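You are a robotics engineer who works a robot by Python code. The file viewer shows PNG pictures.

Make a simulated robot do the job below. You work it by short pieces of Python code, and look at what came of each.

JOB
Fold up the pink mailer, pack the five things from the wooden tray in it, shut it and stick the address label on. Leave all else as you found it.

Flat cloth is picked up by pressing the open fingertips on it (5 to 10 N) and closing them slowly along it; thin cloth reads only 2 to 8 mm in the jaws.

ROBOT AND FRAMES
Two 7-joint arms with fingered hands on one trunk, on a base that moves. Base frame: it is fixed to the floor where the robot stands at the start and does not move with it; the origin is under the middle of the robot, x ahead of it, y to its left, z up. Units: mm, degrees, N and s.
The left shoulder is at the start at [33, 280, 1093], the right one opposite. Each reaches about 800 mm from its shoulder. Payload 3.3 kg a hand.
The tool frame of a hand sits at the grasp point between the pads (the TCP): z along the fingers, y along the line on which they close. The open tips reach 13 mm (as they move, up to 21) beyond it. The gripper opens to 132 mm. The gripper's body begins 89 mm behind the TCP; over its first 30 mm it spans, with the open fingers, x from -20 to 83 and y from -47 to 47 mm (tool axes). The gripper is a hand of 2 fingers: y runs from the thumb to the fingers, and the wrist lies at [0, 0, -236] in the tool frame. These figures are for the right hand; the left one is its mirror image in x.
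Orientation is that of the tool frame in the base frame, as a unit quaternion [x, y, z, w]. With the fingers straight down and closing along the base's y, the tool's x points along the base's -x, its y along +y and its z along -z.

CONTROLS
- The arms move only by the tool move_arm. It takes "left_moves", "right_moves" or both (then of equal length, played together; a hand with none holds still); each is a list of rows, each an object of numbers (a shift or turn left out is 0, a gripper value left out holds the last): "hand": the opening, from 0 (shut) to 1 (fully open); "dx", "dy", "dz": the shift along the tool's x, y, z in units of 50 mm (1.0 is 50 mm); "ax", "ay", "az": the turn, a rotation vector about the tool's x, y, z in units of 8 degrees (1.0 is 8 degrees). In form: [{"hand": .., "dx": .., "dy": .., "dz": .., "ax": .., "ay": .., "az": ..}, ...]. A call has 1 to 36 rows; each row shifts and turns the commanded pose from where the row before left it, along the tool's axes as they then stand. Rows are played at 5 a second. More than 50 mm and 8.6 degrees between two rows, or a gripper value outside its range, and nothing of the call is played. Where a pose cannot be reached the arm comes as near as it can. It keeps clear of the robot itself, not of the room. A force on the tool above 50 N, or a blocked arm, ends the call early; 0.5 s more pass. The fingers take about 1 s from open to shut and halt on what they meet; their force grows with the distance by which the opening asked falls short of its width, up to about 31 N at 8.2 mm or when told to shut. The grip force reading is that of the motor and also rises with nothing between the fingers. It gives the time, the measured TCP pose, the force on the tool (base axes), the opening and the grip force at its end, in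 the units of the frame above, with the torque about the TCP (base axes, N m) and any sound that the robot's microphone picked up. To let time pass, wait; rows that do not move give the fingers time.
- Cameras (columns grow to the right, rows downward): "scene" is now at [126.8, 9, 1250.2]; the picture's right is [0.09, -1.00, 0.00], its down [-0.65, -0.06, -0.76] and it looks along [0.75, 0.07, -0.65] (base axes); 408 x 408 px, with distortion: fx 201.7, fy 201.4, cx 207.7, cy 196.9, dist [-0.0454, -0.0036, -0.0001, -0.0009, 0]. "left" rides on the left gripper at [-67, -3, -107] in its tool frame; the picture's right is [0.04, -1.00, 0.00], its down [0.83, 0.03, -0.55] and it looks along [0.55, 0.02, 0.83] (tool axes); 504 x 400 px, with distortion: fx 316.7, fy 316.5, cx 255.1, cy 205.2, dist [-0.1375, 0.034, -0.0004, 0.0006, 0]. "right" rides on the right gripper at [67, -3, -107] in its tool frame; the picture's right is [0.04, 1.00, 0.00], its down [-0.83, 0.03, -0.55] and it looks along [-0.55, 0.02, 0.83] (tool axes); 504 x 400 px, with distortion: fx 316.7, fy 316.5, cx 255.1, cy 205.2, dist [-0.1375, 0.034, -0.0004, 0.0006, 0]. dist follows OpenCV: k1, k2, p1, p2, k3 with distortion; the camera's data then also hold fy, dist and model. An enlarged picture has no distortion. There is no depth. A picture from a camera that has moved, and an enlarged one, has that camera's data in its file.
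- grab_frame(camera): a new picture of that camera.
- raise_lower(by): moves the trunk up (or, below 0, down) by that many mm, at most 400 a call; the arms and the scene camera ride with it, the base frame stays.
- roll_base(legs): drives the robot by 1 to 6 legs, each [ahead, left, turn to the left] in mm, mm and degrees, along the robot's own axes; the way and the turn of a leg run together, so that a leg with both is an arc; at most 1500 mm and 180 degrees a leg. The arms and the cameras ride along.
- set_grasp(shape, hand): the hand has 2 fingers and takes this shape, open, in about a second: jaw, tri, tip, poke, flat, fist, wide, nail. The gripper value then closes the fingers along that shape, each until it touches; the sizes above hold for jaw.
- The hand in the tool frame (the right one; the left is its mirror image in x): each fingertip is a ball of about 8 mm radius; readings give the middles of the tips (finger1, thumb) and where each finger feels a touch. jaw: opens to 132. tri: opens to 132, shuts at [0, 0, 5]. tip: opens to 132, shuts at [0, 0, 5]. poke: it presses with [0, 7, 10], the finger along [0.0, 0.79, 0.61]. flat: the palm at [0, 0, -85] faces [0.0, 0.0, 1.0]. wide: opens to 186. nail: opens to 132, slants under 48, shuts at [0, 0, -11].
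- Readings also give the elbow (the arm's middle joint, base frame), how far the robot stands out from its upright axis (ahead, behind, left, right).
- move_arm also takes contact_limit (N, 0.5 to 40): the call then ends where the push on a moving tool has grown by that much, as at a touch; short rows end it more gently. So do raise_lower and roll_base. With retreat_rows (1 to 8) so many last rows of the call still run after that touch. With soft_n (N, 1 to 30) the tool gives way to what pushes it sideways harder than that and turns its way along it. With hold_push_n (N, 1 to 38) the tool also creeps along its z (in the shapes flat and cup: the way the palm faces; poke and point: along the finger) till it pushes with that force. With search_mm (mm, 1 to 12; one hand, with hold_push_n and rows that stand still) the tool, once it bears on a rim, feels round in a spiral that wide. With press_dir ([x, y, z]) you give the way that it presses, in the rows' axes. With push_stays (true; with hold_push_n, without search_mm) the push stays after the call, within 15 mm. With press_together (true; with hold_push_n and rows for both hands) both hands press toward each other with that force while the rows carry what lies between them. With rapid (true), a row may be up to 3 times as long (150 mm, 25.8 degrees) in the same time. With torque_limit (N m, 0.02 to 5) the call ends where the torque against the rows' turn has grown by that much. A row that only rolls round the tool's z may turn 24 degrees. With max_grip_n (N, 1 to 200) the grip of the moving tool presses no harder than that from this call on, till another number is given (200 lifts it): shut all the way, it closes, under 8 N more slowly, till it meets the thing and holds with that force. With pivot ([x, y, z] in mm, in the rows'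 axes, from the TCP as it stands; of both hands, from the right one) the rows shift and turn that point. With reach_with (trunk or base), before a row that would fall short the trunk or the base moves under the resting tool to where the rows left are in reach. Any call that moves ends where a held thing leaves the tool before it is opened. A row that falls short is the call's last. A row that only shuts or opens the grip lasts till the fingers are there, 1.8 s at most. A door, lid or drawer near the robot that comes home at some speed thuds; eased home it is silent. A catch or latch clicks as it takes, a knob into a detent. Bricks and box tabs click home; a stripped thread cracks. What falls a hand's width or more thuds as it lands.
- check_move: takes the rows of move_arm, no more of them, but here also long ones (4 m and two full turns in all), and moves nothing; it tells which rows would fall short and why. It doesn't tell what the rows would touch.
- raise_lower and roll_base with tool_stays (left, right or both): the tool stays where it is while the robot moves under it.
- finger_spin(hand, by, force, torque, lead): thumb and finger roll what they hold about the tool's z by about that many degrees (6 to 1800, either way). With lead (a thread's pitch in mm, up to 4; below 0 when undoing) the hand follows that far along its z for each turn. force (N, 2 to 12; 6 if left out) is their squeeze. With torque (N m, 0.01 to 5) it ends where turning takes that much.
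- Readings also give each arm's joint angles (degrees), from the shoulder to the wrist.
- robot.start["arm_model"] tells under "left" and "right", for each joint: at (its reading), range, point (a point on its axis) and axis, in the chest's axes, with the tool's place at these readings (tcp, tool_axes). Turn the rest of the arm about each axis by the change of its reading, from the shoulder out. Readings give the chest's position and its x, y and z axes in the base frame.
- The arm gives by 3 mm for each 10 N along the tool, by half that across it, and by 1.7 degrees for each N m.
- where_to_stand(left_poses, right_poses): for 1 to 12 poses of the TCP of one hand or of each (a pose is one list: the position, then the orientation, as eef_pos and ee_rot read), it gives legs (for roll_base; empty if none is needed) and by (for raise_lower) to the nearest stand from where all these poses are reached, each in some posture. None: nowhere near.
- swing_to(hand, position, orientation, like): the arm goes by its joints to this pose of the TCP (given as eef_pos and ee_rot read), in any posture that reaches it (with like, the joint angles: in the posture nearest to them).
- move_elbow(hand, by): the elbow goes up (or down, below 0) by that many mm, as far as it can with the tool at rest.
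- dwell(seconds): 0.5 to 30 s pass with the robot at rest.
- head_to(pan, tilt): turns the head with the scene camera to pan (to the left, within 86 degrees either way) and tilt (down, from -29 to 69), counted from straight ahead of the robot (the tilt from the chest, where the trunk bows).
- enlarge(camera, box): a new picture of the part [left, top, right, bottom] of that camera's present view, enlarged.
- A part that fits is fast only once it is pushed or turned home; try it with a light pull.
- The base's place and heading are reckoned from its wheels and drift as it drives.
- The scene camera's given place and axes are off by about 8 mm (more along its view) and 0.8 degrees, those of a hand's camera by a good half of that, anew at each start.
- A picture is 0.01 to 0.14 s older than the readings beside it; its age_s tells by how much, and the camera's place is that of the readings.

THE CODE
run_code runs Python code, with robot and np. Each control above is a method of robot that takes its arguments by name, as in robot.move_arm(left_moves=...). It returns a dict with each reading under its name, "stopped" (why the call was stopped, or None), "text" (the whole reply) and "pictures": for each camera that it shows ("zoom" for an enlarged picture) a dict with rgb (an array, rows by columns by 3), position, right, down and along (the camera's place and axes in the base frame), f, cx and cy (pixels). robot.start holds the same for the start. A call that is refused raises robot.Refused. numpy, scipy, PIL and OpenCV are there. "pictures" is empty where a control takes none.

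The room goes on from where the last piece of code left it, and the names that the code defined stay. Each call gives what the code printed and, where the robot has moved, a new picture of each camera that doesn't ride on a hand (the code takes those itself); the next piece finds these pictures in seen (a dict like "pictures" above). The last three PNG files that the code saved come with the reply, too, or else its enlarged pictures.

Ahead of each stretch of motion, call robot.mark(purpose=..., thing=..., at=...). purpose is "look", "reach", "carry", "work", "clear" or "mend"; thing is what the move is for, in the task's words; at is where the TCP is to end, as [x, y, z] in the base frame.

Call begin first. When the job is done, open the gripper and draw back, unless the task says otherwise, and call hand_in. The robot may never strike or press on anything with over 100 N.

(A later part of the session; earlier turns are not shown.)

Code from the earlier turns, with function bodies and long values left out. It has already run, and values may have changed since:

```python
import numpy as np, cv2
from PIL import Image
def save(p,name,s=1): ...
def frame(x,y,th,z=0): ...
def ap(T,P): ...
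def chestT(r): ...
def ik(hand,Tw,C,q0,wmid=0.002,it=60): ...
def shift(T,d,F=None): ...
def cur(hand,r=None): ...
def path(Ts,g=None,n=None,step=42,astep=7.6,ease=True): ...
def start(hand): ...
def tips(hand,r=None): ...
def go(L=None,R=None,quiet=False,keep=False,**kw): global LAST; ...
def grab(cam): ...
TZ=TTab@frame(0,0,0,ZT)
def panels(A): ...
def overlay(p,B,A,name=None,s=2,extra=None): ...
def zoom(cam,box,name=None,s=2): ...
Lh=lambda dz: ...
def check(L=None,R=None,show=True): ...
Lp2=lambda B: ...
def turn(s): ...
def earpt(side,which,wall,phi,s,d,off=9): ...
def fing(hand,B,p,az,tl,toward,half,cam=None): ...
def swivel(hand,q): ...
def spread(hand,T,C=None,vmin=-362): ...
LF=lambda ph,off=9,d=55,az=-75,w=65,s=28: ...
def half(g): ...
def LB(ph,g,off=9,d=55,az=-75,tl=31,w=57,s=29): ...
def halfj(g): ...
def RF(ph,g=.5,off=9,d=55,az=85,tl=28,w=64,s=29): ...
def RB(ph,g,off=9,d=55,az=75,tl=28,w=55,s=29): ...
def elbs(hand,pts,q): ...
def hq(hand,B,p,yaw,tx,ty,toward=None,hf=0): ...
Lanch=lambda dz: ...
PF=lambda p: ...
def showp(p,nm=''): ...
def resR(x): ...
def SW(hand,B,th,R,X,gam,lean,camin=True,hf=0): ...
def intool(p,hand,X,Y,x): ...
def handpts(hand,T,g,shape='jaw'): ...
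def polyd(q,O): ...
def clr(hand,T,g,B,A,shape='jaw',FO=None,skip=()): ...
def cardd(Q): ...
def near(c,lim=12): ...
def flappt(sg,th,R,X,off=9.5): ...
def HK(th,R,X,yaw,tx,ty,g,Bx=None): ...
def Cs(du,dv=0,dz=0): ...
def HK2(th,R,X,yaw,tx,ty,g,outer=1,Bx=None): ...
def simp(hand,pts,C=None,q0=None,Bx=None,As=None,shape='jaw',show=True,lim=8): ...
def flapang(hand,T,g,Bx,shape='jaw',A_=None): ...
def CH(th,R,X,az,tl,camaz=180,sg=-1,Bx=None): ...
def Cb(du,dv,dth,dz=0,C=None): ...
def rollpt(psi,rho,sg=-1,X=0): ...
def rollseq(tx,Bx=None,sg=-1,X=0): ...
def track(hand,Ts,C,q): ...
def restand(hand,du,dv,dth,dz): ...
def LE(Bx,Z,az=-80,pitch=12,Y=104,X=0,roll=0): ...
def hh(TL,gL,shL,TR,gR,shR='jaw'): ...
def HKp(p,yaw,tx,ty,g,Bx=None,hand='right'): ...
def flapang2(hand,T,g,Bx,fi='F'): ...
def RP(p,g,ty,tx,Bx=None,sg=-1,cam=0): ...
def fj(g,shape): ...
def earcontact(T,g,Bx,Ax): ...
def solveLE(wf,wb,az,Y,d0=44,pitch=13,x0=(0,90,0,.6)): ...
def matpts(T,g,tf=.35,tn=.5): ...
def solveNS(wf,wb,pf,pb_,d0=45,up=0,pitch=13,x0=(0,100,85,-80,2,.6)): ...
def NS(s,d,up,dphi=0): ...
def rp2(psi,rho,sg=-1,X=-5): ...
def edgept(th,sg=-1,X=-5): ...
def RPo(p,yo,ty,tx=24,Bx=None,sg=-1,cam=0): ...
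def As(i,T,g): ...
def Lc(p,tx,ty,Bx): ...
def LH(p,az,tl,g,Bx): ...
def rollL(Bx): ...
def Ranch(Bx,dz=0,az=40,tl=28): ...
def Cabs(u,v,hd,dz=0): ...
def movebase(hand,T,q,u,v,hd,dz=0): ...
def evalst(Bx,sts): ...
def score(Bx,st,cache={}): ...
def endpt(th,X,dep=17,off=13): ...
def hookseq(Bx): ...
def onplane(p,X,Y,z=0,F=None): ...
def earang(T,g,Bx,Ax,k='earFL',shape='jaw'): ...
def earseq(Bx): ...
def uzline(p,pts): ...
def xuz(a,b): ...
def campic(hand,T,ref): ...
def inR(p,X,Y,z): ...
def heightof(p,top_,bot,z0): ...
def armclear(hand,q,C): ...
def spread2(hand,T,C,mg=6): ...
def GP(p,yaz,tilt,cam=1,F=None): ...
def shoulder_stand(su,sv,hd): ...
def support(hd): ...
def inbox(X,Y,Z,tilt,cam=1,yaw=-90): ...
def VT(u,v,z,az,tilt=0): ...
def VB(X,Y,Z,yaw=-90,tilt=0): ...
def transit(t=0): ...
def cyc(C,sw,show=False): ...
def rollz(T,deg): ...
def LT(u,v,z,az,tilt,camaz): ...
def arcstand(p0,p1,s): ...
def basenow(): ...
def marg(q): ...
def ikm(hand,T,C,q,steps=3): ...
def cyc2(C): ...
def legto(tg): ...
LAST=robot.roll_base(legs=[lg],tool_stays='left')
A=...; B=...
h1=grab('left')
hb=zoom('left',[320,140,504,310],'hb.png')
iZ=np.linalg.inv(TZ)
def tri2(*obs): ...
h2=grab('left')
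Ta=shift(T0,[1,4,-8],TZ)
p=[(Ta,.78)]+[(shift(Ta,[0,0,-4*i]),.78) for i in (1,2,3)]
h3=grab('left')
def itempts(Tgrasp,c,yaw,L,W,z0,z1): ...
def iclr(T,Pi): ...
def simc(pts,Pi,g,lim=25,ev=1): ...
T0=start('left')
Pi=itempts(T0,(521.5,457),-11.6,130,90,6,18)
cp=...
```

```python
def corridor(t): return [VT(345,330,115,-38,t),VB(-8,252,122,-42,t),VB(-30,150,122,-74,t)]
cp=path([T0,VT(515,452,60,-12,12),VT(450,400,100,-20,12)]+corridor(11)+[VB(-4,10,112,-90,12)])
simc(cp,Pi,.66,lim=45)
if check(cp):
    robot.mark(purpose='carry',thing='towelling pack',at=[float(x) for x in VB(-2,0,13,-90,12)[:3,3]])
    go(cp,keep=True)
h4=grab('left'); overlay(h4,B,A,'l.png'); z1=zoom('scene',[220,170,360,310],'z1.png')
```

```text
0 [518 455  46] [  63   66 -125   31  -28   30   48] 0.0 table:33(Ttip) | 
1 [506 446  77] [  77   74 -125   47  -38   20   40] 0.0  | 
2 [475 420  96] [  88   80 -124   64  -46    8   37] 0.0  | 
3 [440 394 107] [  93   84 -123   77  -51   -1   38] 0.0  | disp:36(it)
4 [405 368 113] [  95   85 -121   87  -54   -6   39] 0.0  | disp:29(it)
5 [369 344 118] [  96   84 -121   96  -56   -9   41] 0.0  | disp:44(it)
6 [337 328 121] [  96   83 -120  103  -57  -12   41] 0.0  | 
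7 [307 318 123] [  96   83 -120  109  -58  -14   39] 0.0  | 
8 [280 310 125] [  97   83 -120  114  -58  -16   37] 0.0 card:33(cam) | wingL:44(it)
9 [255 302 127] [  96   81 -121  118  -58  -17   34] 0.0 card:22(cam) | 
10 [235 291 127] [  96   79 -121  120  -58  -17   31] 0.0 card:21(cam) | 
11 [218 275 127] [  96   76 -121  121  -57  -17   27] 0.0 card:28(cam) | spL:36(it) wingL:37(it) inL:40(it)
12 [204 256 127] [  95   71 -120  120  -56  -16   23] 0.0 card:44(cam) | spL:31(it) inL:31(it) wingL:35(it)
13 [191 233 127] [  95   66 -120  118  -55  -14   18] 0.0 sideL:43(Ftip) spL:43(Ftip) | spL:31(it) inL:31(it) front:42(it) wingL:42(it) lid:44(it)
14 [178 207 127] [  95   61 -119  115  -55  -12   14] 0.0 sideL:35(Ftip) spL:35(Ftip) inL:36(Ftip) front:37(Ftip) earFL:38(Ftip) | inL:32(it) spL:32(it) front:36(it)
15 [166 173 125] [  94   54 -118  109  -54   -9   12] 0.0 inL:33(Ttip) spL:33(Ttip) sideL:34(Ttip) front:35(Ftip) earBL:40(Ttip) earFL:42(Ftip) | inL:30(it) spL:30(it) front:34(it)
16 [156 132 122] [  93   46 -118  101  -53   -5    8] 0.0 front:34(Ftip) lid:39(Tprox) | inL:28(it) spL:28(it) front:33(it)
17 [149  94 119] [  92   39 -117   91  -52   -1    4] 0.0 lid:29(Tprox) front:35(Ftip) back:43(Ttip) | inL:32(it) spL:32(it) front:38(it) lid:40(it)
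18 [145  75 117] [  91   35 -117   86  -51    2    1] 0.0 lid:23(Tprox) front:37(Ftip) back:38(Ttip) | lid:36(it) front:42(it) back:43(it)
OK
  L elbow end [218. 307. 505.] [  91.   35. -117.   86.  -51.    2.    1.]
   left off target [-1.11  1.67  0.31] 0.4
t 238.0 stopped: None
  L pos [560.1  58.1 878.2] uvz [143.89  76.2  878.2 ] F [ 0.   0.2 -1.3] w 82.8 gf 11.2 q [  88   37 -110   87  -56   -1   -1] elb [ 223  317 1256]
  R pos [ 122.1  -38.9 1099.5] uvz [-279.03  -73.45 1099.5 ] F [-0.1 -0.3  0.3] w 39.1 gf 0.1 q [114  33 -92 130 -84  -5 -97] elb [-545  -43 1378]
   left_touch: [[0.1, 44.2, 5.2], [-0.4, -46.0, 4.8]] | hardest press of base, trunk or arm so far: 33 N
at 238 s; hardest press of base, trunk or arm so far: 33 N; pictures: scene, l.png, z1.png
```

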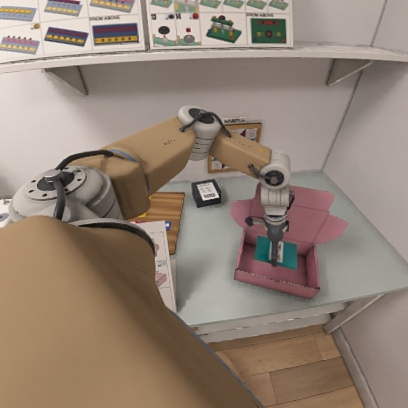

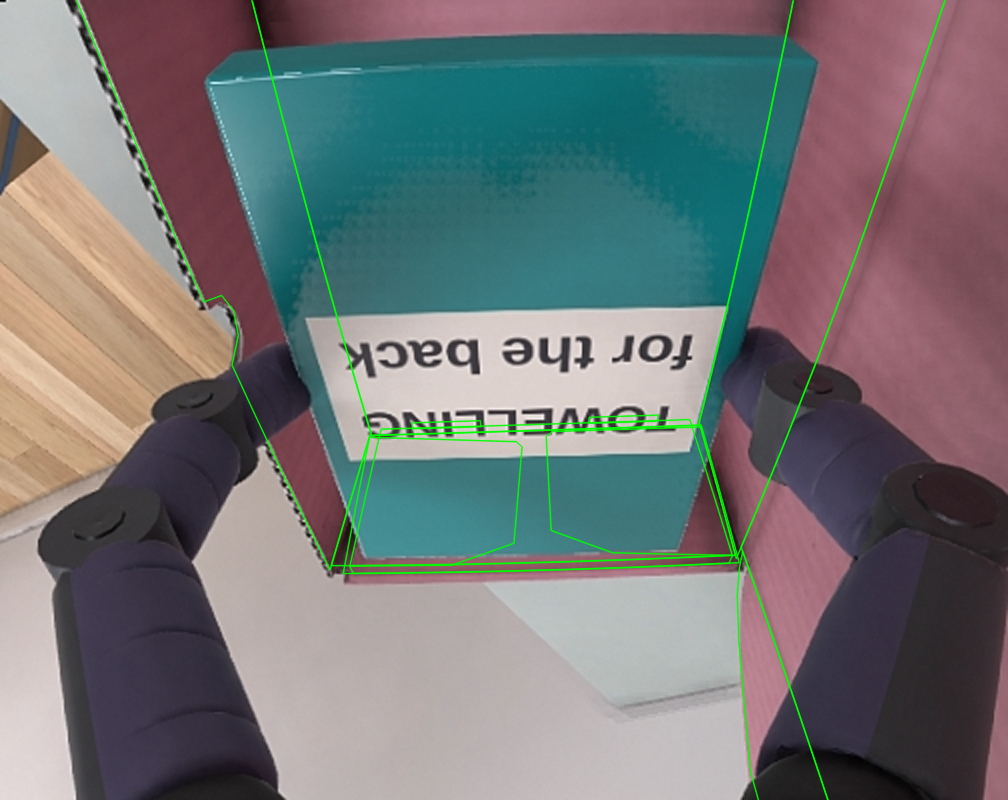

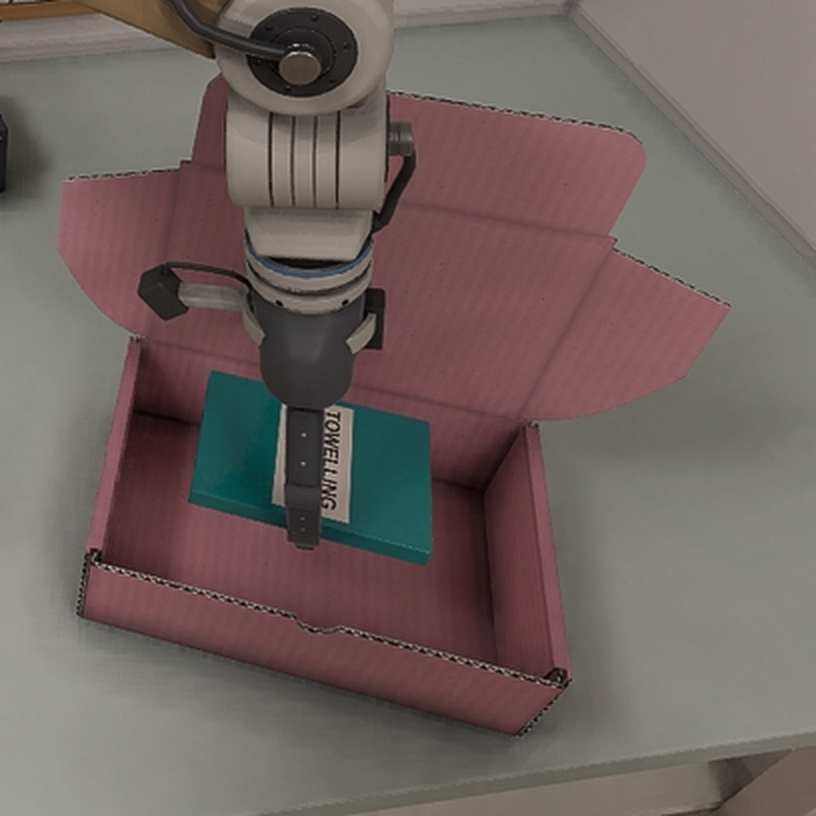

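```python
Tp=VB(-1,-3,13.5,-90,12)
p=path([start('left'),VB(-2,0,60,-90,12),Tp])
if check(p): go(p,keep=True)
print(ap(np.linalg.inv(B),tips('left')).round(1))
h4=grab('left'); overlay(h4,B,A,'l.png')
```

```text
OK
  L elbow end [185. 285. 431.] [  75.   27. -114.   65.  -44.    1.   -9.]
   left off target [-3.36  1.98  0.71] 0.3
t 239.2 stopped: None
  L pos [553.5  45.8 780.1] uvz [138.83  63.19 780.1 ] F [-0.2  0.4 -0.9] w 82.7 gf 11.7 q [  74   28 -113   68  -45    0   -9] elb [ 188  291 1194]
  R pos [ 121.9  -39.  1099.6] uvz [-279.21  -73.58 1099.6 ] F [ 0.3 -0.2 -0.4] w 39.1 gf 0.0 q [114  33 -92 130 -84  -5 -97] elb [-545  -43 1378]
   left_touch: [[-0.2, 44.2, 5.0], [0.6, -46.3, 5.1]] | hardest press of base, trunk or arm so far: 33 N
[[-54.8  -2.4  14.5]
 [ 47.   -3.8  13.9]]
at 239 s; hardest press of base, trunk or arm so far: 33 N; pictures: scene, l.png
```

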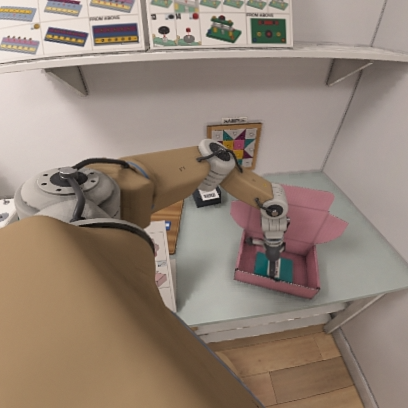

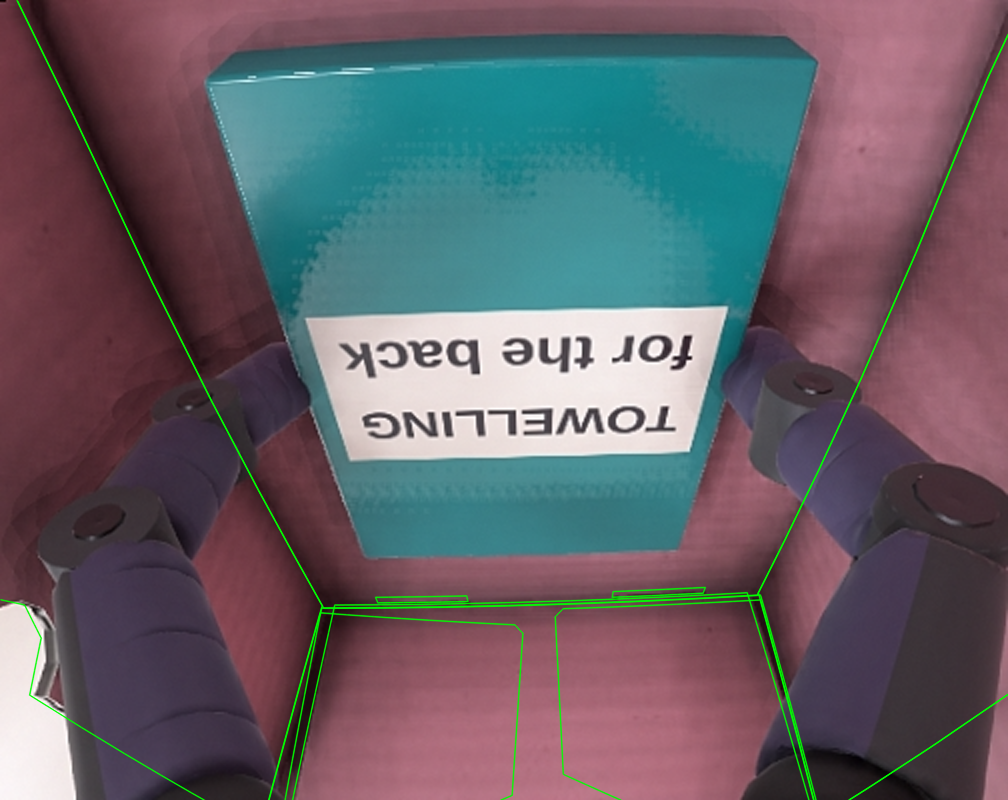

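```python
hc=np.array([onplane(hb,375,66,z=20),onplane(hb,964,157,z=20),onplane(h1,884,84,z=20)]); print(hc.round(),np.linalg.norm(hc[0]-hc[1]),np.linalg.norm(hc[0]-hc[2]),heightof(hb,(375,66),(358,38),6))
cP=(hc[1]+hc[2])/2; yawP=np.degrees(np.arctan2(*(hc[1]-hc[0])[[1,0]])); print(cP,yawP)
T0=start('left')
Tg=VT(cP[0],cP[1],42,yawP-180,0)
def corr2(az0,az1,t=0): return [VB(-25,150,118,az0+25,t),VB(5,250,120,(az0+az1)/2+25,t),VT(350,335,115,az1,t)]
rp=path([T0,VB(-3,2,70,-90,10),VB(-6,25,112,-90,6)]+corr2(-112,-100)+[VT(378,480,90,yawP-180),shift(Tg,[0,-6,14],TZ),Tg],[.77]*9)
simp('left',rp,lim=30); check(rp)
```

```text
[[425. 532.  20.]
 [443. 656.  20.]
 [338. 543.  20.]] 125.3630942890965 87.51457066112701 10.21258127150736
[390.29 599.92  20.  ] 81.71039910773592
0 [-1 -1 42] [  77   28 -112   69  -48    0   -8] e 0.0 elb [193 287 445] back:13(Ttip) front:13(Ftip) lid:14(Tprox) base:26(Ftip) table:29(Ftip) armcard 228
1 [-3  4 82] [  83   31 -111   76  -55    0   -4] e 0.0 elb [202 290 472] lid:15(Ttip) back:15(Ttip) front:15(Ftip) armcard 249
2 [ -6  25 117] [  88   33 -110   83  -62    1   -1] e 0.0 elb [211 297 496] lid:20(Ttip) armcard 269
3 [-13  59 120] [  89   38 -111   90  -64   -1    2] e 0.0 elb [226 318 501] lid:26(Ttip) armcard 266
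4 [-21 103 122] [  90   45 -111   98  -66   -4    4] e 0.0 elb [242 348 504]  armcard 240
5 [-25 147 123] [  91   51 -113  104  -68   -6    5] e 0.0 elb [254 378 507]  armcard 205
6 [-20 187 124] [  91   59 -114  108  -68   -6    2] e 0.0 elb [263 414 508]  armcard 174
7 [ -6 227 125] [  92   66 -115  107  -67   -6   -3] e 0.0 elb [268 452 510]  armcard 150
8 [ 13 262 125] [  93   71 -116  104  -67   -4   -9] e 0.0 elb [269 478 511]  armcard 143
9 [ 44 296 123] [  93   74 -116   95  -66   -1  -18] e 0.0 elb [268 491 510]  armcard 157
10 [ 69 327 121] [  93   75 -117   86  -65    2  -24] e 0.0 elb [268 496 509]  armcard 175
11 [ 72 357 117] [  93   78 -118   83  -64    3  -29] e 0.0 elb [266 512 508]  armcard 179
12 [ 63 397 111] [  93   83 -119   83  -63    3  -34] e 0.0 elb [260 540 506]  armcard 179
13 [ 48 440 103] [  92   89 -120   83  -61    4  -40] e 0.0 elb [251 570 504]  armcard 182
14 [ 35 480  94] [  90   94 -122   81  -58    5  -45] e 0.0 elb [242 592 503]  armcard 185
15 [ 21 522  86] [  89   97 -124   77  -55    8  -52] e 0.0 elb [234 608 502]  armcard 190
16 [  8 562  75] [  86   98 -129   72  -49   13  -56] e 0.0 elb [230 616 501]  armcard 194
17 [ -1 585  62] [  85   97 -136   68  -41   18  -55] e 0.0 elb [231 613 499]  armcard 195
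18 [ -4 591  47] [  84   94 -144   66  -32   21  -51] e 0.0 elb [236 603 496]  armcard 196
OK
  L elbow end [236. 603. 496.] [  84.   94. -144.   66.  -32.   21.  -51.]
at 239 s; hardest press of base, trunk or arm so far: 33 N; pictures: scene
```

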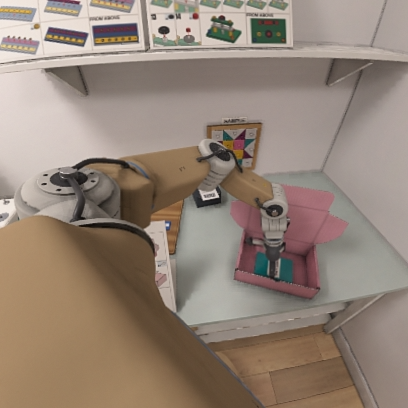

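```python
Tg=VT(391.5,602,36,-98.3,0)
rp=path([T0,VB(-3,2,70,-90,10),VB(-6,25,112,-90,6)]+corr2(-112,-100)+[VT(378,480,90,-98.3),shift(Tg,[-2,-8,18],TZ),Tg],[.77]*8+[.79])
ok=check(rp+[(shift(Tg,[0,0,-22]),.79)])
if ok:
    robot.mark(purpose='clear',thing='towelling pack',at=[float(x) for x in VB(-6,25,112)[:3,3]])
    go([(T0,.77)],keep=True,quiet=True); print(LAST['stopped'],LAST['left_width'])
    robot.mark(purpose='reach',thing='floral cotton pack',at=[float(x) for x in shift(Tg,[0,0,-21])[:3,3]])
    go(rp,keep=True)
h5=grab('left'); save(h5,'l.png',2); z1=zoom('scene',[220,170,360,310]); overlay(z1,B,A,'z1.png');
```

```text
OK
  L elbow end [248. 573. 481.] [  67.   86. -146.   62.  -12.   26.  -35.]
None 100.7
   left off target [-0.05  0.4   1.7 ] 0.5
t 245.4 stopped: None
  L pos [869.9 550.2 803.7] uvz [391.4  602.39 803.7 ] F [-0.8 -0.3  0.2] w 104.6 gf 0.1 q [  84   94 -146   66  -29   22  -50] elb [ 238  603 1256]
  R pos [ 122.6  -38.5 1099.6] uvz [-278.58  -72.99 1099.6 ] F [ 0.   0.2 -0.8] w 39.1 gf 0.1 q [113  33 -92 130 -84  -6 -98] elb [-548  -43 1377]
   hardest press of base, trunk or arm so far: 33 N
at 245 s; hardest press of base, trunk or arm so far: 33 N; pictures: scene, l.png, z1.png
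```

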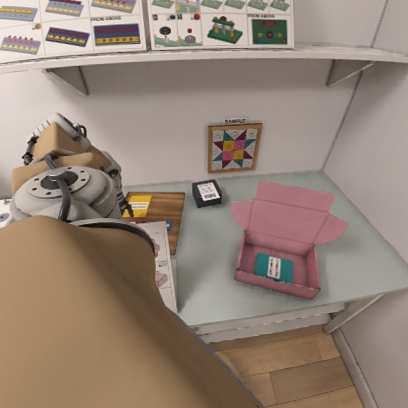

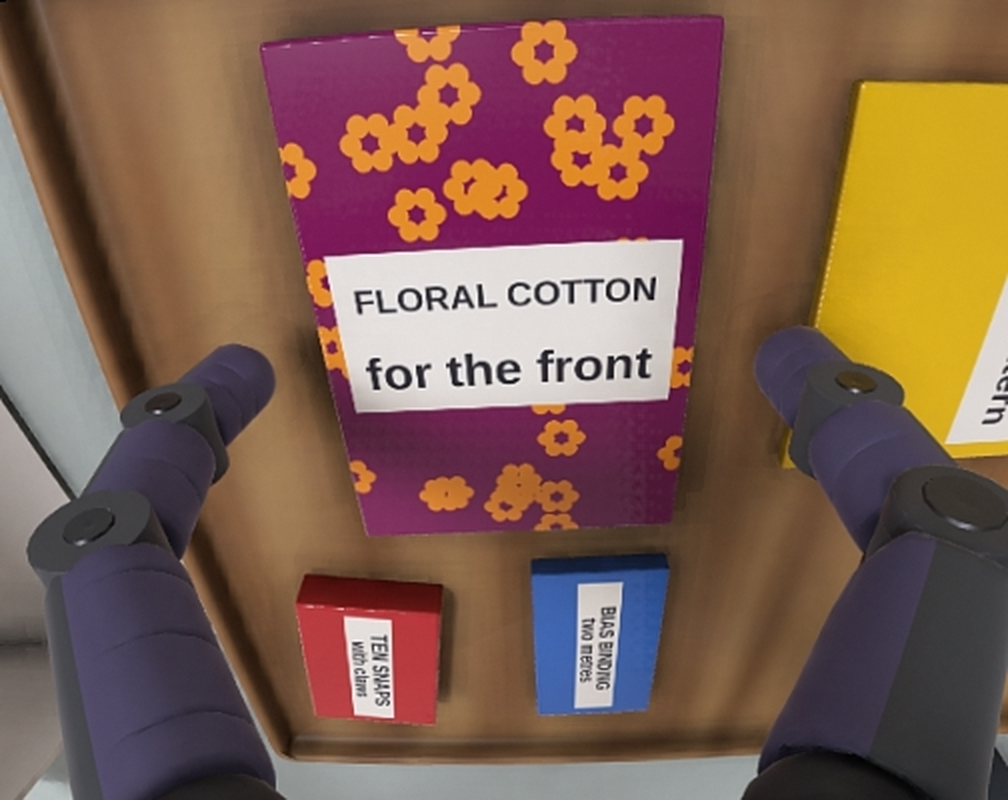

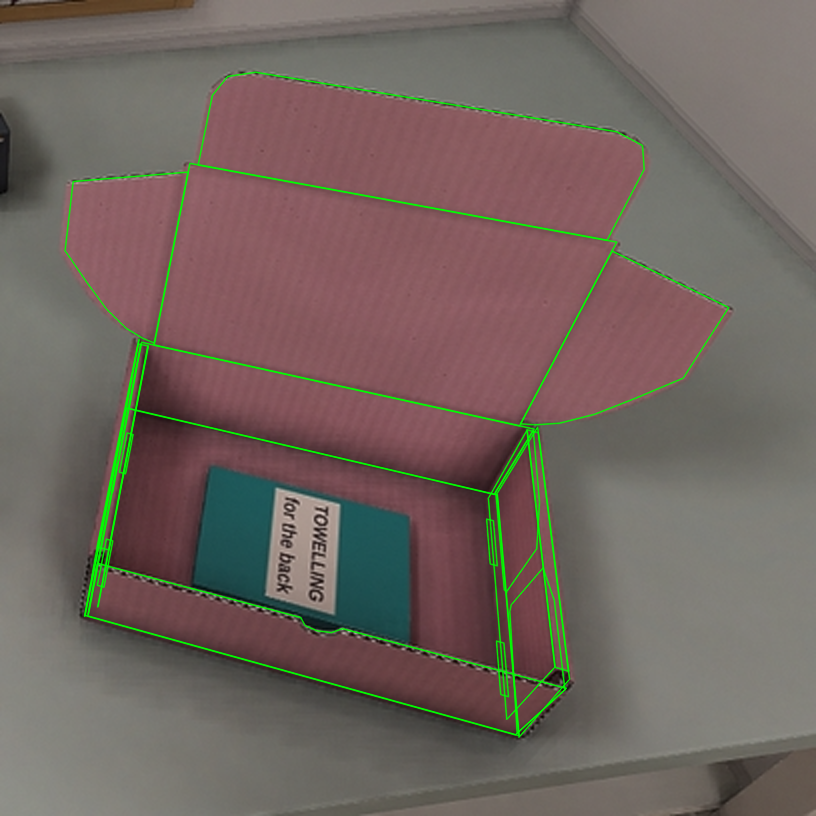

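```python
for nm,o in {'purp BR':((hb,375,66),(h5,671,522)),'purp BL':((hb,964,157),(h5,723,16)),'purp FR':((h1,884,84),(h5,368,535)),'yel FL':((hb,777,251),(h5,862,82)),'blue BL':((h1,719,293),(h5,668,568)),'blue FL':((h1,761,198),(h5,532,573)),'blue BR':((h1,526,262),(h5,646,711)),'blue FR':((h1,545,154),(h5,538,715)),'red BL':((h1,774,113),(h5,442,613)),'red BR':((h1,590,41),(h5,436,724))}.items(): print(nm,*tri2(*o))
def rect(p,px,z):
    c=np.array([onplane(p,*x,z=z) for x in px])[:,:2]; e=(c[1]-c[0]+c[2]-c[3])/2; f=(c[3]-c[0]+c[2]-c[1])/2
    print(z,'centre',c.mean(0).round(1),'sides',np.linalg.norm(e).round(1),np.linalg.norm(f).round(1),'az',np.degrees(np.arctan2(e[1],e[0])).round(1),np.degrees(np.arctan2(f[1],f[0])).round(1)); return c
for z in (15,17): rect(h5,[(261,46),(723,16),(671,522),(368,535)],z)
rect(h5,[(532,573),(668,568),(646,711),(538,715)],14); rect(h5,[(297,604),(442,613),(436,724),(316,717)],21)
print(heightof(h5,(442,613),(442,586),6),heightof(h5,(668,568),(667,554),6))
```

```text
purp BR [425.8 535.1  15. ] 1.7
purp BL [444.6 663.1  13.9] 2.1
purp FR [337.2 547.4  14.8] 1.9
yel FL [476.8 645.6   5.6] 1.9
blue BL [425.  509.1  10. ] 2.0
blue FL [382.  516.2  10.3] 2.6
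blue BR [412.2 427.8  12.7] 1.7
blue FR [369.2 433.   11.7] 2.0
red BL [349.9 510.1  16.3] 1.6
red BR [330.2 444.8  17.8] 1.9
15 centre [389.2 606.1] sides 88.9 129.1 az -7.9 -98.3
17 centre [389.4 607.1] sides 87.6 127.2 az -7.9 -98.3
14 centre [395.4 476.9] sides 42.8 84.2 az -8.9 -98.2
21 centre [318.1 489.8] sides 46.3 68.4 az -14.8 -107.1
11.282904489444775 5.838388812624373
at 245 s; hardest press of base, trunk or arm so far: 33 N; pictures: none, as the robot has not moved
```

```python
Ta=VT(389.3,605.5,17,-98.1,0)
p=[(Ta,.77)]+[(shift(Ta,[0,0,-2.5*i]),.77) for i in (1,2,3,4)]
if check(p): go(p,contact_limit=2)
print(ap(iZ,tips('left')).round(1),LAST['left_fingertips'])
```

```text
OK
  L elbow end [249. 571. 476.] [  63.   84. -146.   61.   -7.   26.  -32.]
   left off target [0.01 0.66 5.7 ] 0.4
t 247.4 stopped: stopped in row 4 (left hand): the force on the tool changed by as much as was asked; the commanded pose now lies on the row's line, as far along as the tool got
  L pos [868.2 554.2 778.7] uvz [389.23 606.15 778.7 ] F [0.2 0.2 0.9] w 98.7 gf 0.0 q [  68   87 -148   63  -11   25  -36] elb [ 244  579 1247]
  R pos [ 122.7  -37.  1099.3] uvz [-278.66  -71.49 1099.3 ] F [ 0.1  0.3 -0.7] w 39.1 gf 0.1 q [113  33 -92 130 -84  -6 -98] elb [-548  -43 1377]
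   left_touch: [[-2.2, 63.2, 13.4], -] | hardest press of base, trunk or arm so far: 33 N
[[330.7 614.9  12.5]
 [448.2 597.   12.1]] [[-0.4, 59.1, 5.5], [0.7, -59.7, 5.3]]
at 247 s; hardest press of base, trunk or arm so far: 33 N; pictures: scene
```

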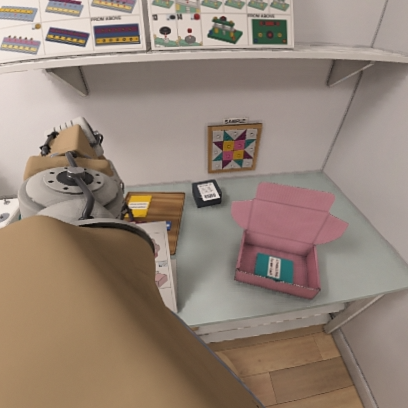

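```python
T0=cur('left'); go([(T0,.5)],max_grip_n=12,keep=True); print(LAST['left_fingertips'])
h3=grab('left'); save(h3,'l.png',1)
Pi=itempts(T0,(389.2,606),-98.1,130,90,4.5,14.5)
cp=path([T0,VT(388,598,55,-98.3),VT(378,490,98,-99),VT(345,335,115,-102),VB(0,250,120,-82),VB(-22,150,120,-88),VB(-3,14,108,-90),VB(0,1,62,-90),VB(1,-2,24.5,-90)])
simc(cp,Pi,.66,lim=30); check(cp)
```

```text
left off target [-0.3  0.1  0.3] 0.2
t 248.1 stopped: None
  L pos [867.9 554.3 779. ] uvz [388.92 606.22 779.  ] F [-1.2 -0.1  2.6] w 87.5 gf 11.5 q [  68   87 -147   63  -11   25  -36] elb [ 244  579 1247]
  R pos [ 122.5  -36.9 1099.2] uvz [-278.87  -71.42 1099.2 ] F [-0.4 -0.5  0.3] w 39.1 gf 0.1 q [113  33 -92 130 -84  -6 -98] elb [-548  -43 1377]
   left_mean force: [0.28, 0.06, 1.81] | left_touch: [[-1.4, 52.2, 10.9], [0.1, -44.7, 5.0]] | right_mean force: [0.09, 0.3, -0.04] | hardest press of base, trunk or arm so far: 33 N
[[-0.2, 52.2, 5.3], [0.0, -53.0, 5.2]]
0 [389 603  44] [  80   93 -143   66  -29   22  -48] 0.0  | 
1 [387 587  72] [  86   99 -131   71  -47   14  -57] 0.0  | 
2 [384 547  90] [  88   99 -123   76  -55    8  -55] 0.0  | 
3 [379 500 101] [  89   96 -119   81  -60    5  -49] 0.0  | 
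4 [374 456 108] [  91   91 -118   83  -62    3  -43] 0.0  | 
5 [368 409 113] [  92   85 -117   84  -64    3  -37] 0.0  | 
6 [360 366 117] [  92   79 -117   84  -65    3  -31] 0.0  | 
7 [345 335 120] [  92   75 -116   86  -65    2  -26] 0.0  | 
8 [312 317 123] [  92   74 -115   94  -67   -1  -20] 0.0  | 
9 [268 300 125] [  92   72 -114  103  -68   -5  -11] 0.0  | 
10 [234 276 125] [  91   66 -113  107  -68   -6   -4] 0.0  | 
11 [207 242 125] [  90   59 -113  107  -68   -6    1] 0.0  | 
12 [186 205 125] [  90   51 -112  103  -69   -5    3] 0.0  | 
13 [170 161 124] [  89   41 -111   94  -69   -2    3] 0.0  | inL:30(it) spL:30(it)
14 [156 114 120] [  89   32 -111   82  -68    1    1] 0.0  | inL:26(it) spL:26(it)
15 [148  80 114] [  87   24 -112   70  -68    5   -3] 0.0 lid:23(Tprox) | 
16 [145  66  82] [  83   19 -114   60  -64    7   -6] 0.0 lid:18(Tprox) back:19(Ttip) front:25(Ftip) | 
17 [144  62  47] [  78   14 -116   50  -60    9   -9] 0.0 lid:14(Tprox) back:16(Tmid) front:23(Ftip) | base:29(it)
18 [144  61  30] [  76   12 -118   45  -58   10  -11] 0.0 lid:12(Tprox) back:12(Tprox) base:14(Ftip) table:17(Ftip) front:22(Ftip) | base:12(it)
OK
  L elbow end [128. 238. 434.] [  76.   12. -118.   45.  -58.   10.  -11.]
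at 248 s; hardest press of base, trunk or arm so far: 33 N; pictures: scene, l.png
```

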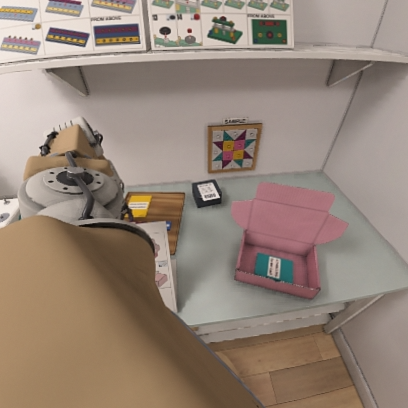

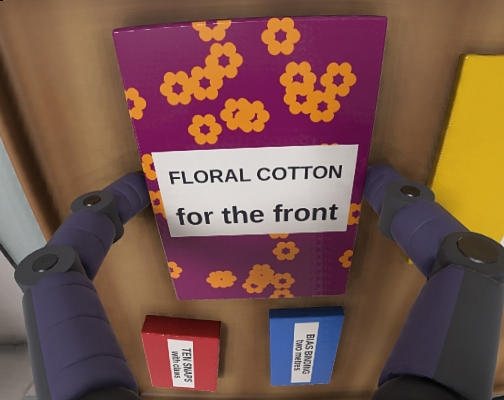

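```python
Tp=VB(0,-3,23.5,-90)
cp=path([T0,VT(388,598,55,-98.3),VT(378,490,98,-99),VT(345,335,115,-102),VB(0,250,120,-82),VB(-22,150,120,-88),VB(-3,14,108,-90),VB(0,0,62,-90),Tp])
if check(cp):
    robot.mark(purpose='carry',thing='floral cotton pack',at=[float(x) for x in Tp[:3,3]])
    go(cp,keep=True)
print(ap(np.linalg.inv(B),tips('left')).round(1))
h4=grab('left'); overlay(h4,B,A,'l.png'); zy=zoom('scene',[110,180,180,250],'zy.png')
```

```text
OK
  L elbow end [126. 237. 433.] [  76.   12. -118.   45.  -58.   10.  -11.]
   left off target [-5.26 -2.21  1.9 ] 0.3
t 252.3 stopped: None
  L pos [551.9  40.2 791.4] uvz [137.93  57.44 791.4 ] F [0.3 1.  4.3] w 82.4 gf 11.7 q [  75   14 -111   48  -61    5  -13] elb [ 135  239 1192]
  R pos [ 120.6  -38.3 1099.7] uvz [-280.59  -73.04 1099.7 ] F [-0.2 -0.1 -0.6] w 39.1 gf 0.1 q [114  33 -92 130 -84  -5 -97] elb [-543  -46 1380]
   left_touch: [[0.2, 44.0, 5.7], [-0.9, -46.3, 5.1]] | hardest press of base, trunk or arm so far: 33 N
[[-52.6  -7.3  25. ]
 [ 48.9  -7.7  24.5]]
at 252 s; hardest press of base, trunk or arm so far: 33 N; pictures: scene, l.png, zy.png
```

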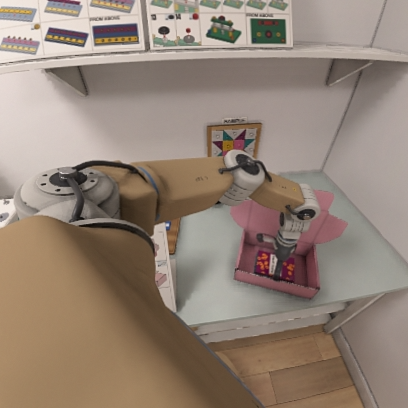

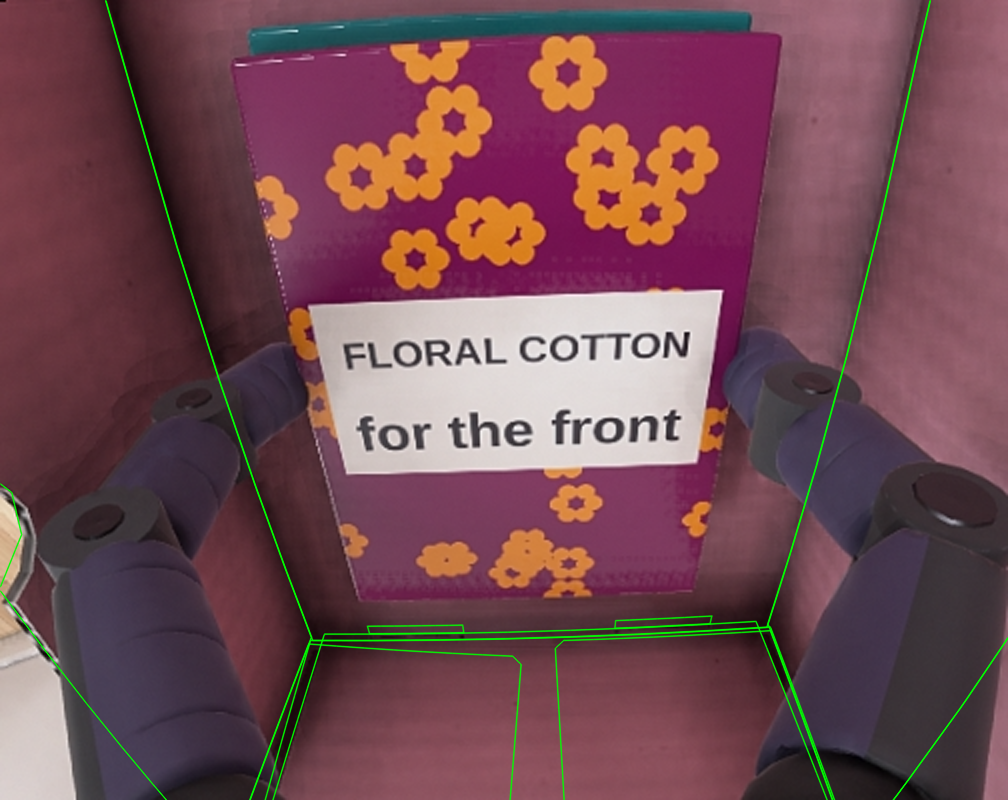

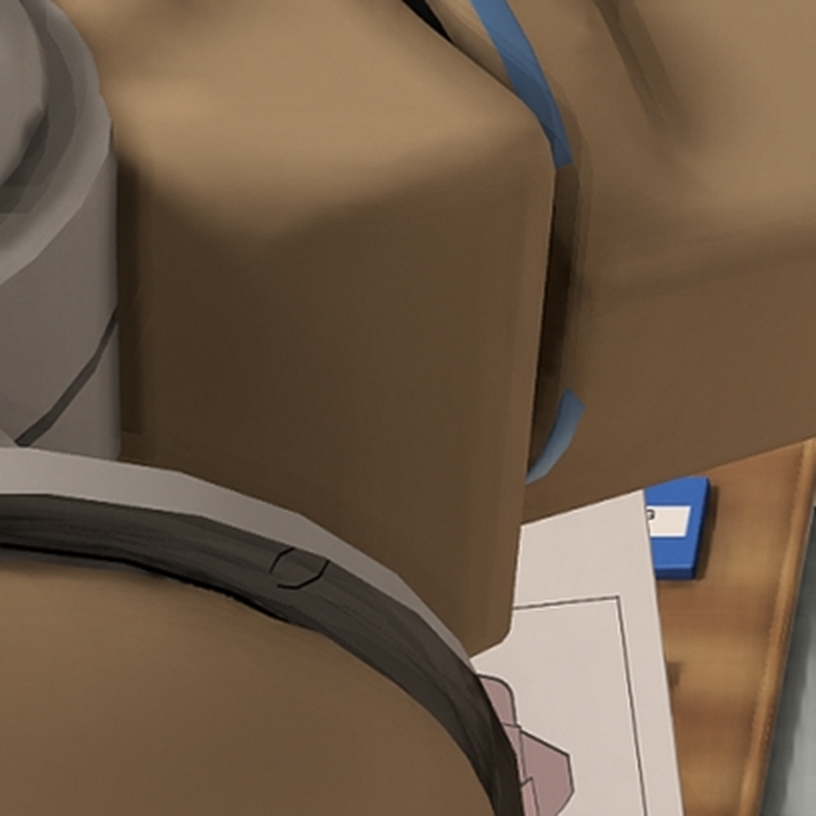

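```python
print('FL',onplane(h5,862,82,z=7.5).round(),onplane(hb,777,251,z=7.5).round(),'FR',onplane(h5,787,467,z=7.5).round(),'BR',onplane(h2,799,499,z=7.5).round(),onplane(hb,120,597,z=7.5).round(),'BL',onplane(hb,455,630,z=7.5).round())
print('rim inner base',[onplane(hb,*p,z=4.5).round()[:2] for p in [(760,368),(985,145),(475,662)]],'outer top',[onplane(hb,*p,z=16).round()[:2] for p in [(785,405),(1006,178),(500,692)]])
Image.fromarray(cv2.resize(hb['rgb'][40:380,200:504],None,fx=3,fy=3,interpolation=cv2.INTER_CUBIC)).save('a.png')
C=chestT(LAST)
for az,t in ((-8,20),(-8,25),(-8,30),(-8,35)):
    print(az,t,spread2('left',VT(541,584,12,az,t),C))
```

```text
FL [474. 646.   8.] [478. 644.   8.] FR [461. 543.   8.] BR [609. 525.   8.] [609. 522.   8.] BL [623. 625.   8.]
rim inner base [array([517., 662.]), array([450., 676.]), array([644., 640.])] outer top [array([518., 663.]), array([451., 673.]), array([643., 642.])]
-8 20 .........|.........|......
-8 25 O........|.....OOOO|O.....
-8 30 cOOOOOOOO|OOOOOOOOO|OOl..O
-8 35 cccccOOOO|OOOOOOOOO|OO....
at 252 s; hardest press of base, trunk or arm so far: 33 N; pictures: a.png
```

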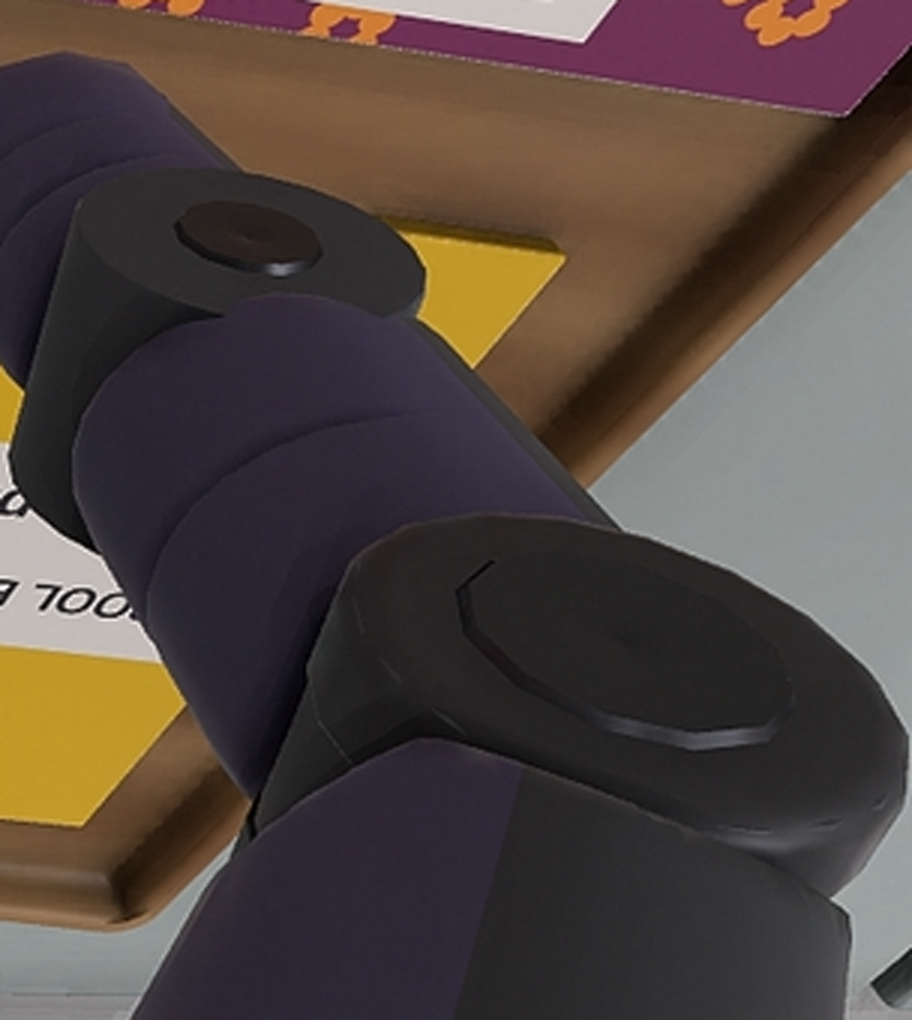

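```python
T0=start('left')
Tg=VT(541,583,32,-7.8,29)
rp=path([T0,VB(-2,0,72,-90,2),VB(-8,30,112,-86,4),VB(-22,150,120,-66,8),VB(10,252,120,-38,12),VT(365,345,112,-38,17),VT(470,490,82,-18,25),shift(Tg,[-8,-10,16],TZ),Tg],[.77]*8+[.76])
simp('left',rp,lim=30); check(rp+[(shift(Tg,[0,0,-22]),.76)])
```

```text
0 [-1 -2 53] [  78   17 -109   54  -63    3  -11] e 0.0 elb [151 248 445] back:12(Ttip) lid:13(Tmid) front:15(Ftip) armcard 254
1 [-4  6 93] [  82   25 -105   68  -67    0   -5] e 0.0 elb [181 268 468] lid:15(Ttip) back:17(Ttip) front:18(Ftip) armcard 258
2 [ -9  36 118] [  83   35 -101   83  -70   -4    3] e 0.0 elb [214 304 481] lid:23(Ttip) armcard 252
3 [-16  78 122] [  82   45 -100   96  -70   -9   12] e 0.0 elb [239 348 481]  armcard 240
4 [-22 124 125] [ 81  55 -99 106 -69 -12  18] e 0.0 elb [257 397 482]  armcard 206
5 [-21 160 125] [ 80  63 -99 112 -67 -15  22] e 0.0 elb [265 438 484]  armcard 171
6 [-16 189 125] [ 79  69 -99 115 -65 -16  26] e 0.0 elb [267 469 487]  armcard 146
7 [ -8 215 125] [ 78  74 -99 116 -63 -18  29] e 0.0 elb [266 496 490]  armcard 126
8 [  3 241 125] [ 77  79 -99 116 -61 -18  31] e 0.0 elb [263 520 494]  armcard 113
9 [ 19 268 125] [ 76  83 -99 115 -58 -18  32] e 0.0 elb [259 541 498]  armcard 106
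10 [ 41 296 123] [ 75  86 -99 111 -55 -18  33] e 0.0 elb [256 555 501]  armcard 111
11 [ 64 325 120] [  74   88 -100  106  -52  -17   34] e 0.0 elb [252 566 503]  armcard 124
12 [ 83 356 116] [  73   90 -101  102  -48  -16   35] e 0.0 elb [249 575 505]  armcard 138
13 [ 94 393 111] [  71   93 -103   98  -43  -15   34] e 0.0 elb [244 588 508]  armcard 153
14 [101 435 104] [  69   96 -106   95  -36  -13   33] e 0.0 elb [238 601 511]  armcard 166
15 [106 478  96] [  67   97 -109   90  -29  -10   33] e 0.0 elb [234 609 513]  armcard 174
16 [112 520  88] [  65   97 -114   84  -21   -7   36] e 0.0 elb [234 609 512]  armcard 184
17 [120 561  78] [  63   95 -119   75  -14   -2   40] e 0.0 elb [237 601 505]  armcard 193
18 [129 602  65] [  59   89 -127   64   -4    3   49] e 0.0 elb [244 584 490]  armcard 190
19 [135 628  50] [  50   82 -133   52    7    7   63] e 0.0 elb [248 564 464]  armcard 180
20 [138 638  36] [  40   76 -133   42   14   10   73] e 0.0 elb [245 554 437] table:24(Ftip) armcard 166
OK
  L elbow end [232. 548. 399.] [  28.   69. -130.   29.   19.   13.   82.]
at 252 s; hardest press of base, trunk or arm so far: 33 N; pictures: scene
```

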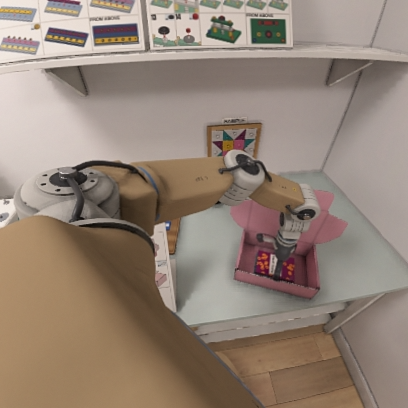

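```python
robot.mark(purpose='clear',thing='floral cotton pack',at=[float(x) for x in VB(-8,30,112)[:3,3]])
go([(T0,.77)],keep=True,quiet=True); print(LAST['stopped'],LAST['left_width'])
robot.mark(purpose='reach',thing='sewing pattern',at=[float(x) for x in shift(Tg,[0,0,-18])[:3,3]])
go(rp,keep=True)
h6=grab('left'); save(h6,'l.png',2); z1=zoom('scene',[220,170,360,310]); overlay(z1,B,A,'z1.png');
```

```text
None 98.9
   left off target [0.13 0.56 0.33] 0.4
t 260.1 stopped: None
  L pos [1013.8  513.9  797.7] uvz [538.66 583.9  797.7 ] F [-0.5  0.  -0.2] w 100.6 gf 0.0 q [  37   80 -123   47   10    9   65] elb [ 242  563 1208]
  R pos [ 123.8  -38.4 1099.5] uvz [-277.4   -72.75 1099.5 ] F [ 0.   0.  -0.7] w 39.1 gf 0.0 q [114  33 -92 130 -84  -5 -98] elb [-548  -43 1379]
   hardest press of base, trunk or arm so far: 33 N
at 260 s; hardest press of base, trunk or arm so far: 33 N; pictures: scene, l.png, z1.png
```

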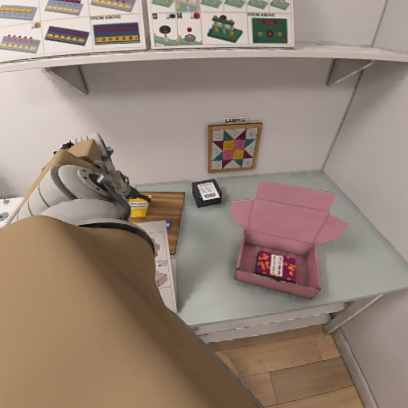

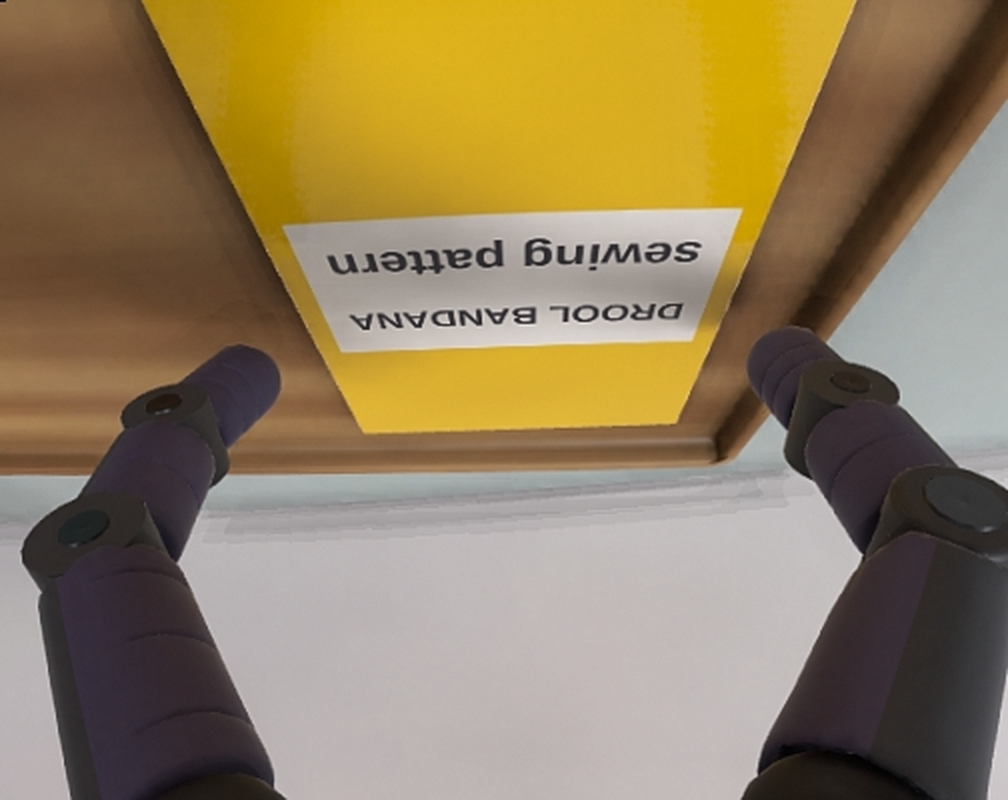

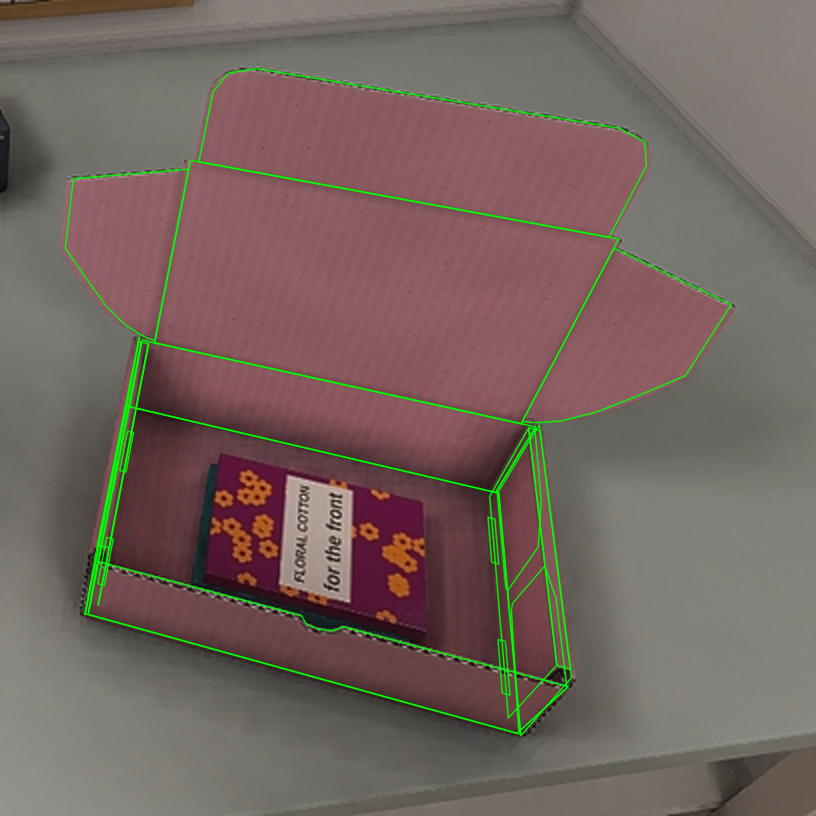

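```python
rect(h6,[(284,226),(742,208),(693,340),(342,352)],7.5)
pe=[onplane(h6,*p,z=7.5).round(1)[:2] for p in [(141,2),(364,434),(857,2),(677,424)]]; print(pe)
Fy=TZ@frame(541,583,-7.8)
print([onplane(h6,*p,z=7.5,F=Fy).round(1)[:2] for p in [(141,2),(364,434),(857,2),(677,424)]],'rim base',[onplane(h6,*p,z=4.5,F=Fy).round(1)[:2] for p in [(975,30),(860,215),(714,436)]],'rim top',[onplane(h6,*p,z=16,F=Fy).round(1)[:2] for p in [(1005,50),(880,222)]])
print(ap(np.linalg.inv(Fy),tips('left')).round(1))
```

```text
7.5 centre [543.5 585.6] sides 92.8 47.7 az 81.9 -8.2
[array([465.5, 544.1]), array([610. , 522.7]), array([485.1, 646.9]), array([625.1, 627.1])]
[array([-69.5, -48.8]), array([ 76.6, -50.4]), array([-64.1,  55.7]), array([77.4, 55.1])] rim base [array([-58.5,  79.2]), array([-16.2,  77.6]), array([94.9, 72.6])] rim top [array([-62.3,  76.6]), array([-26.2,  73.6])]
[[  0.2 -57.6  31.6]
 [ -0.1  59.2  32.7]]
at 260 s; hardest press of base, trunk or arm so far: 33 N; pictures: none, as the robot has not moved
```

```python
T0=start('left'); Ta=shift(T0,[2,1.8,-13],Fy)
p=[(Ta,.745)]+[(shift(Ta,[0,0,-2.5*i]),.745) for i in (1,2,3,4)]
if check(p): go(p,contact_limit=3)
print(ap(np.linalg.inv(Fy),tips('left')).round(1),LAST['left_fingertips'])
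h7=grab('left'); save(h7,'l.png',2)
```

```text
OK
  L elbow end [234. 553. 401.] [  26.   70. -121.   30.   15.   14.   75.]
   left off target [ 0.83 -0.07  5.63] 0.4
t 262.0 stopped: stopped in row 5 (left hand): the force on the tool changed by as much as was asked; the commanded pose now lies on the row's line, as far along as the tool got
  L pos [1016.9  514.5  780. ] uvz [541.66 584.87 780.  ] F [0.  0.  0.9] w 98.0 gf 0.1 q [  28   74 -121   36   14   12   72] elb [ 238  555 1176]
  R pos [ 124.   -38.4 1099.4] uvz [-277.2   -72.72 1099.4 ] F [0.6 0.  0.1] w 39.1 gf 0.0 q [114  33 -92 130 -84  -5 -98] elb [-547  -42 1382]
   left_touch: [[-2.4, 53.0, 9.1], -] | hardest press of base, trunk or arm so far: 33 N
[[  3.  -56.3  14. ]
 [  2.3  59.9  14.8]] [[0.0, 58.2, 5.7], [-0.5, -58.0, 4.5]]
at 262 s; hardest press of base, trunk or arm so far: 33 N; pictures: scene, l.png
```

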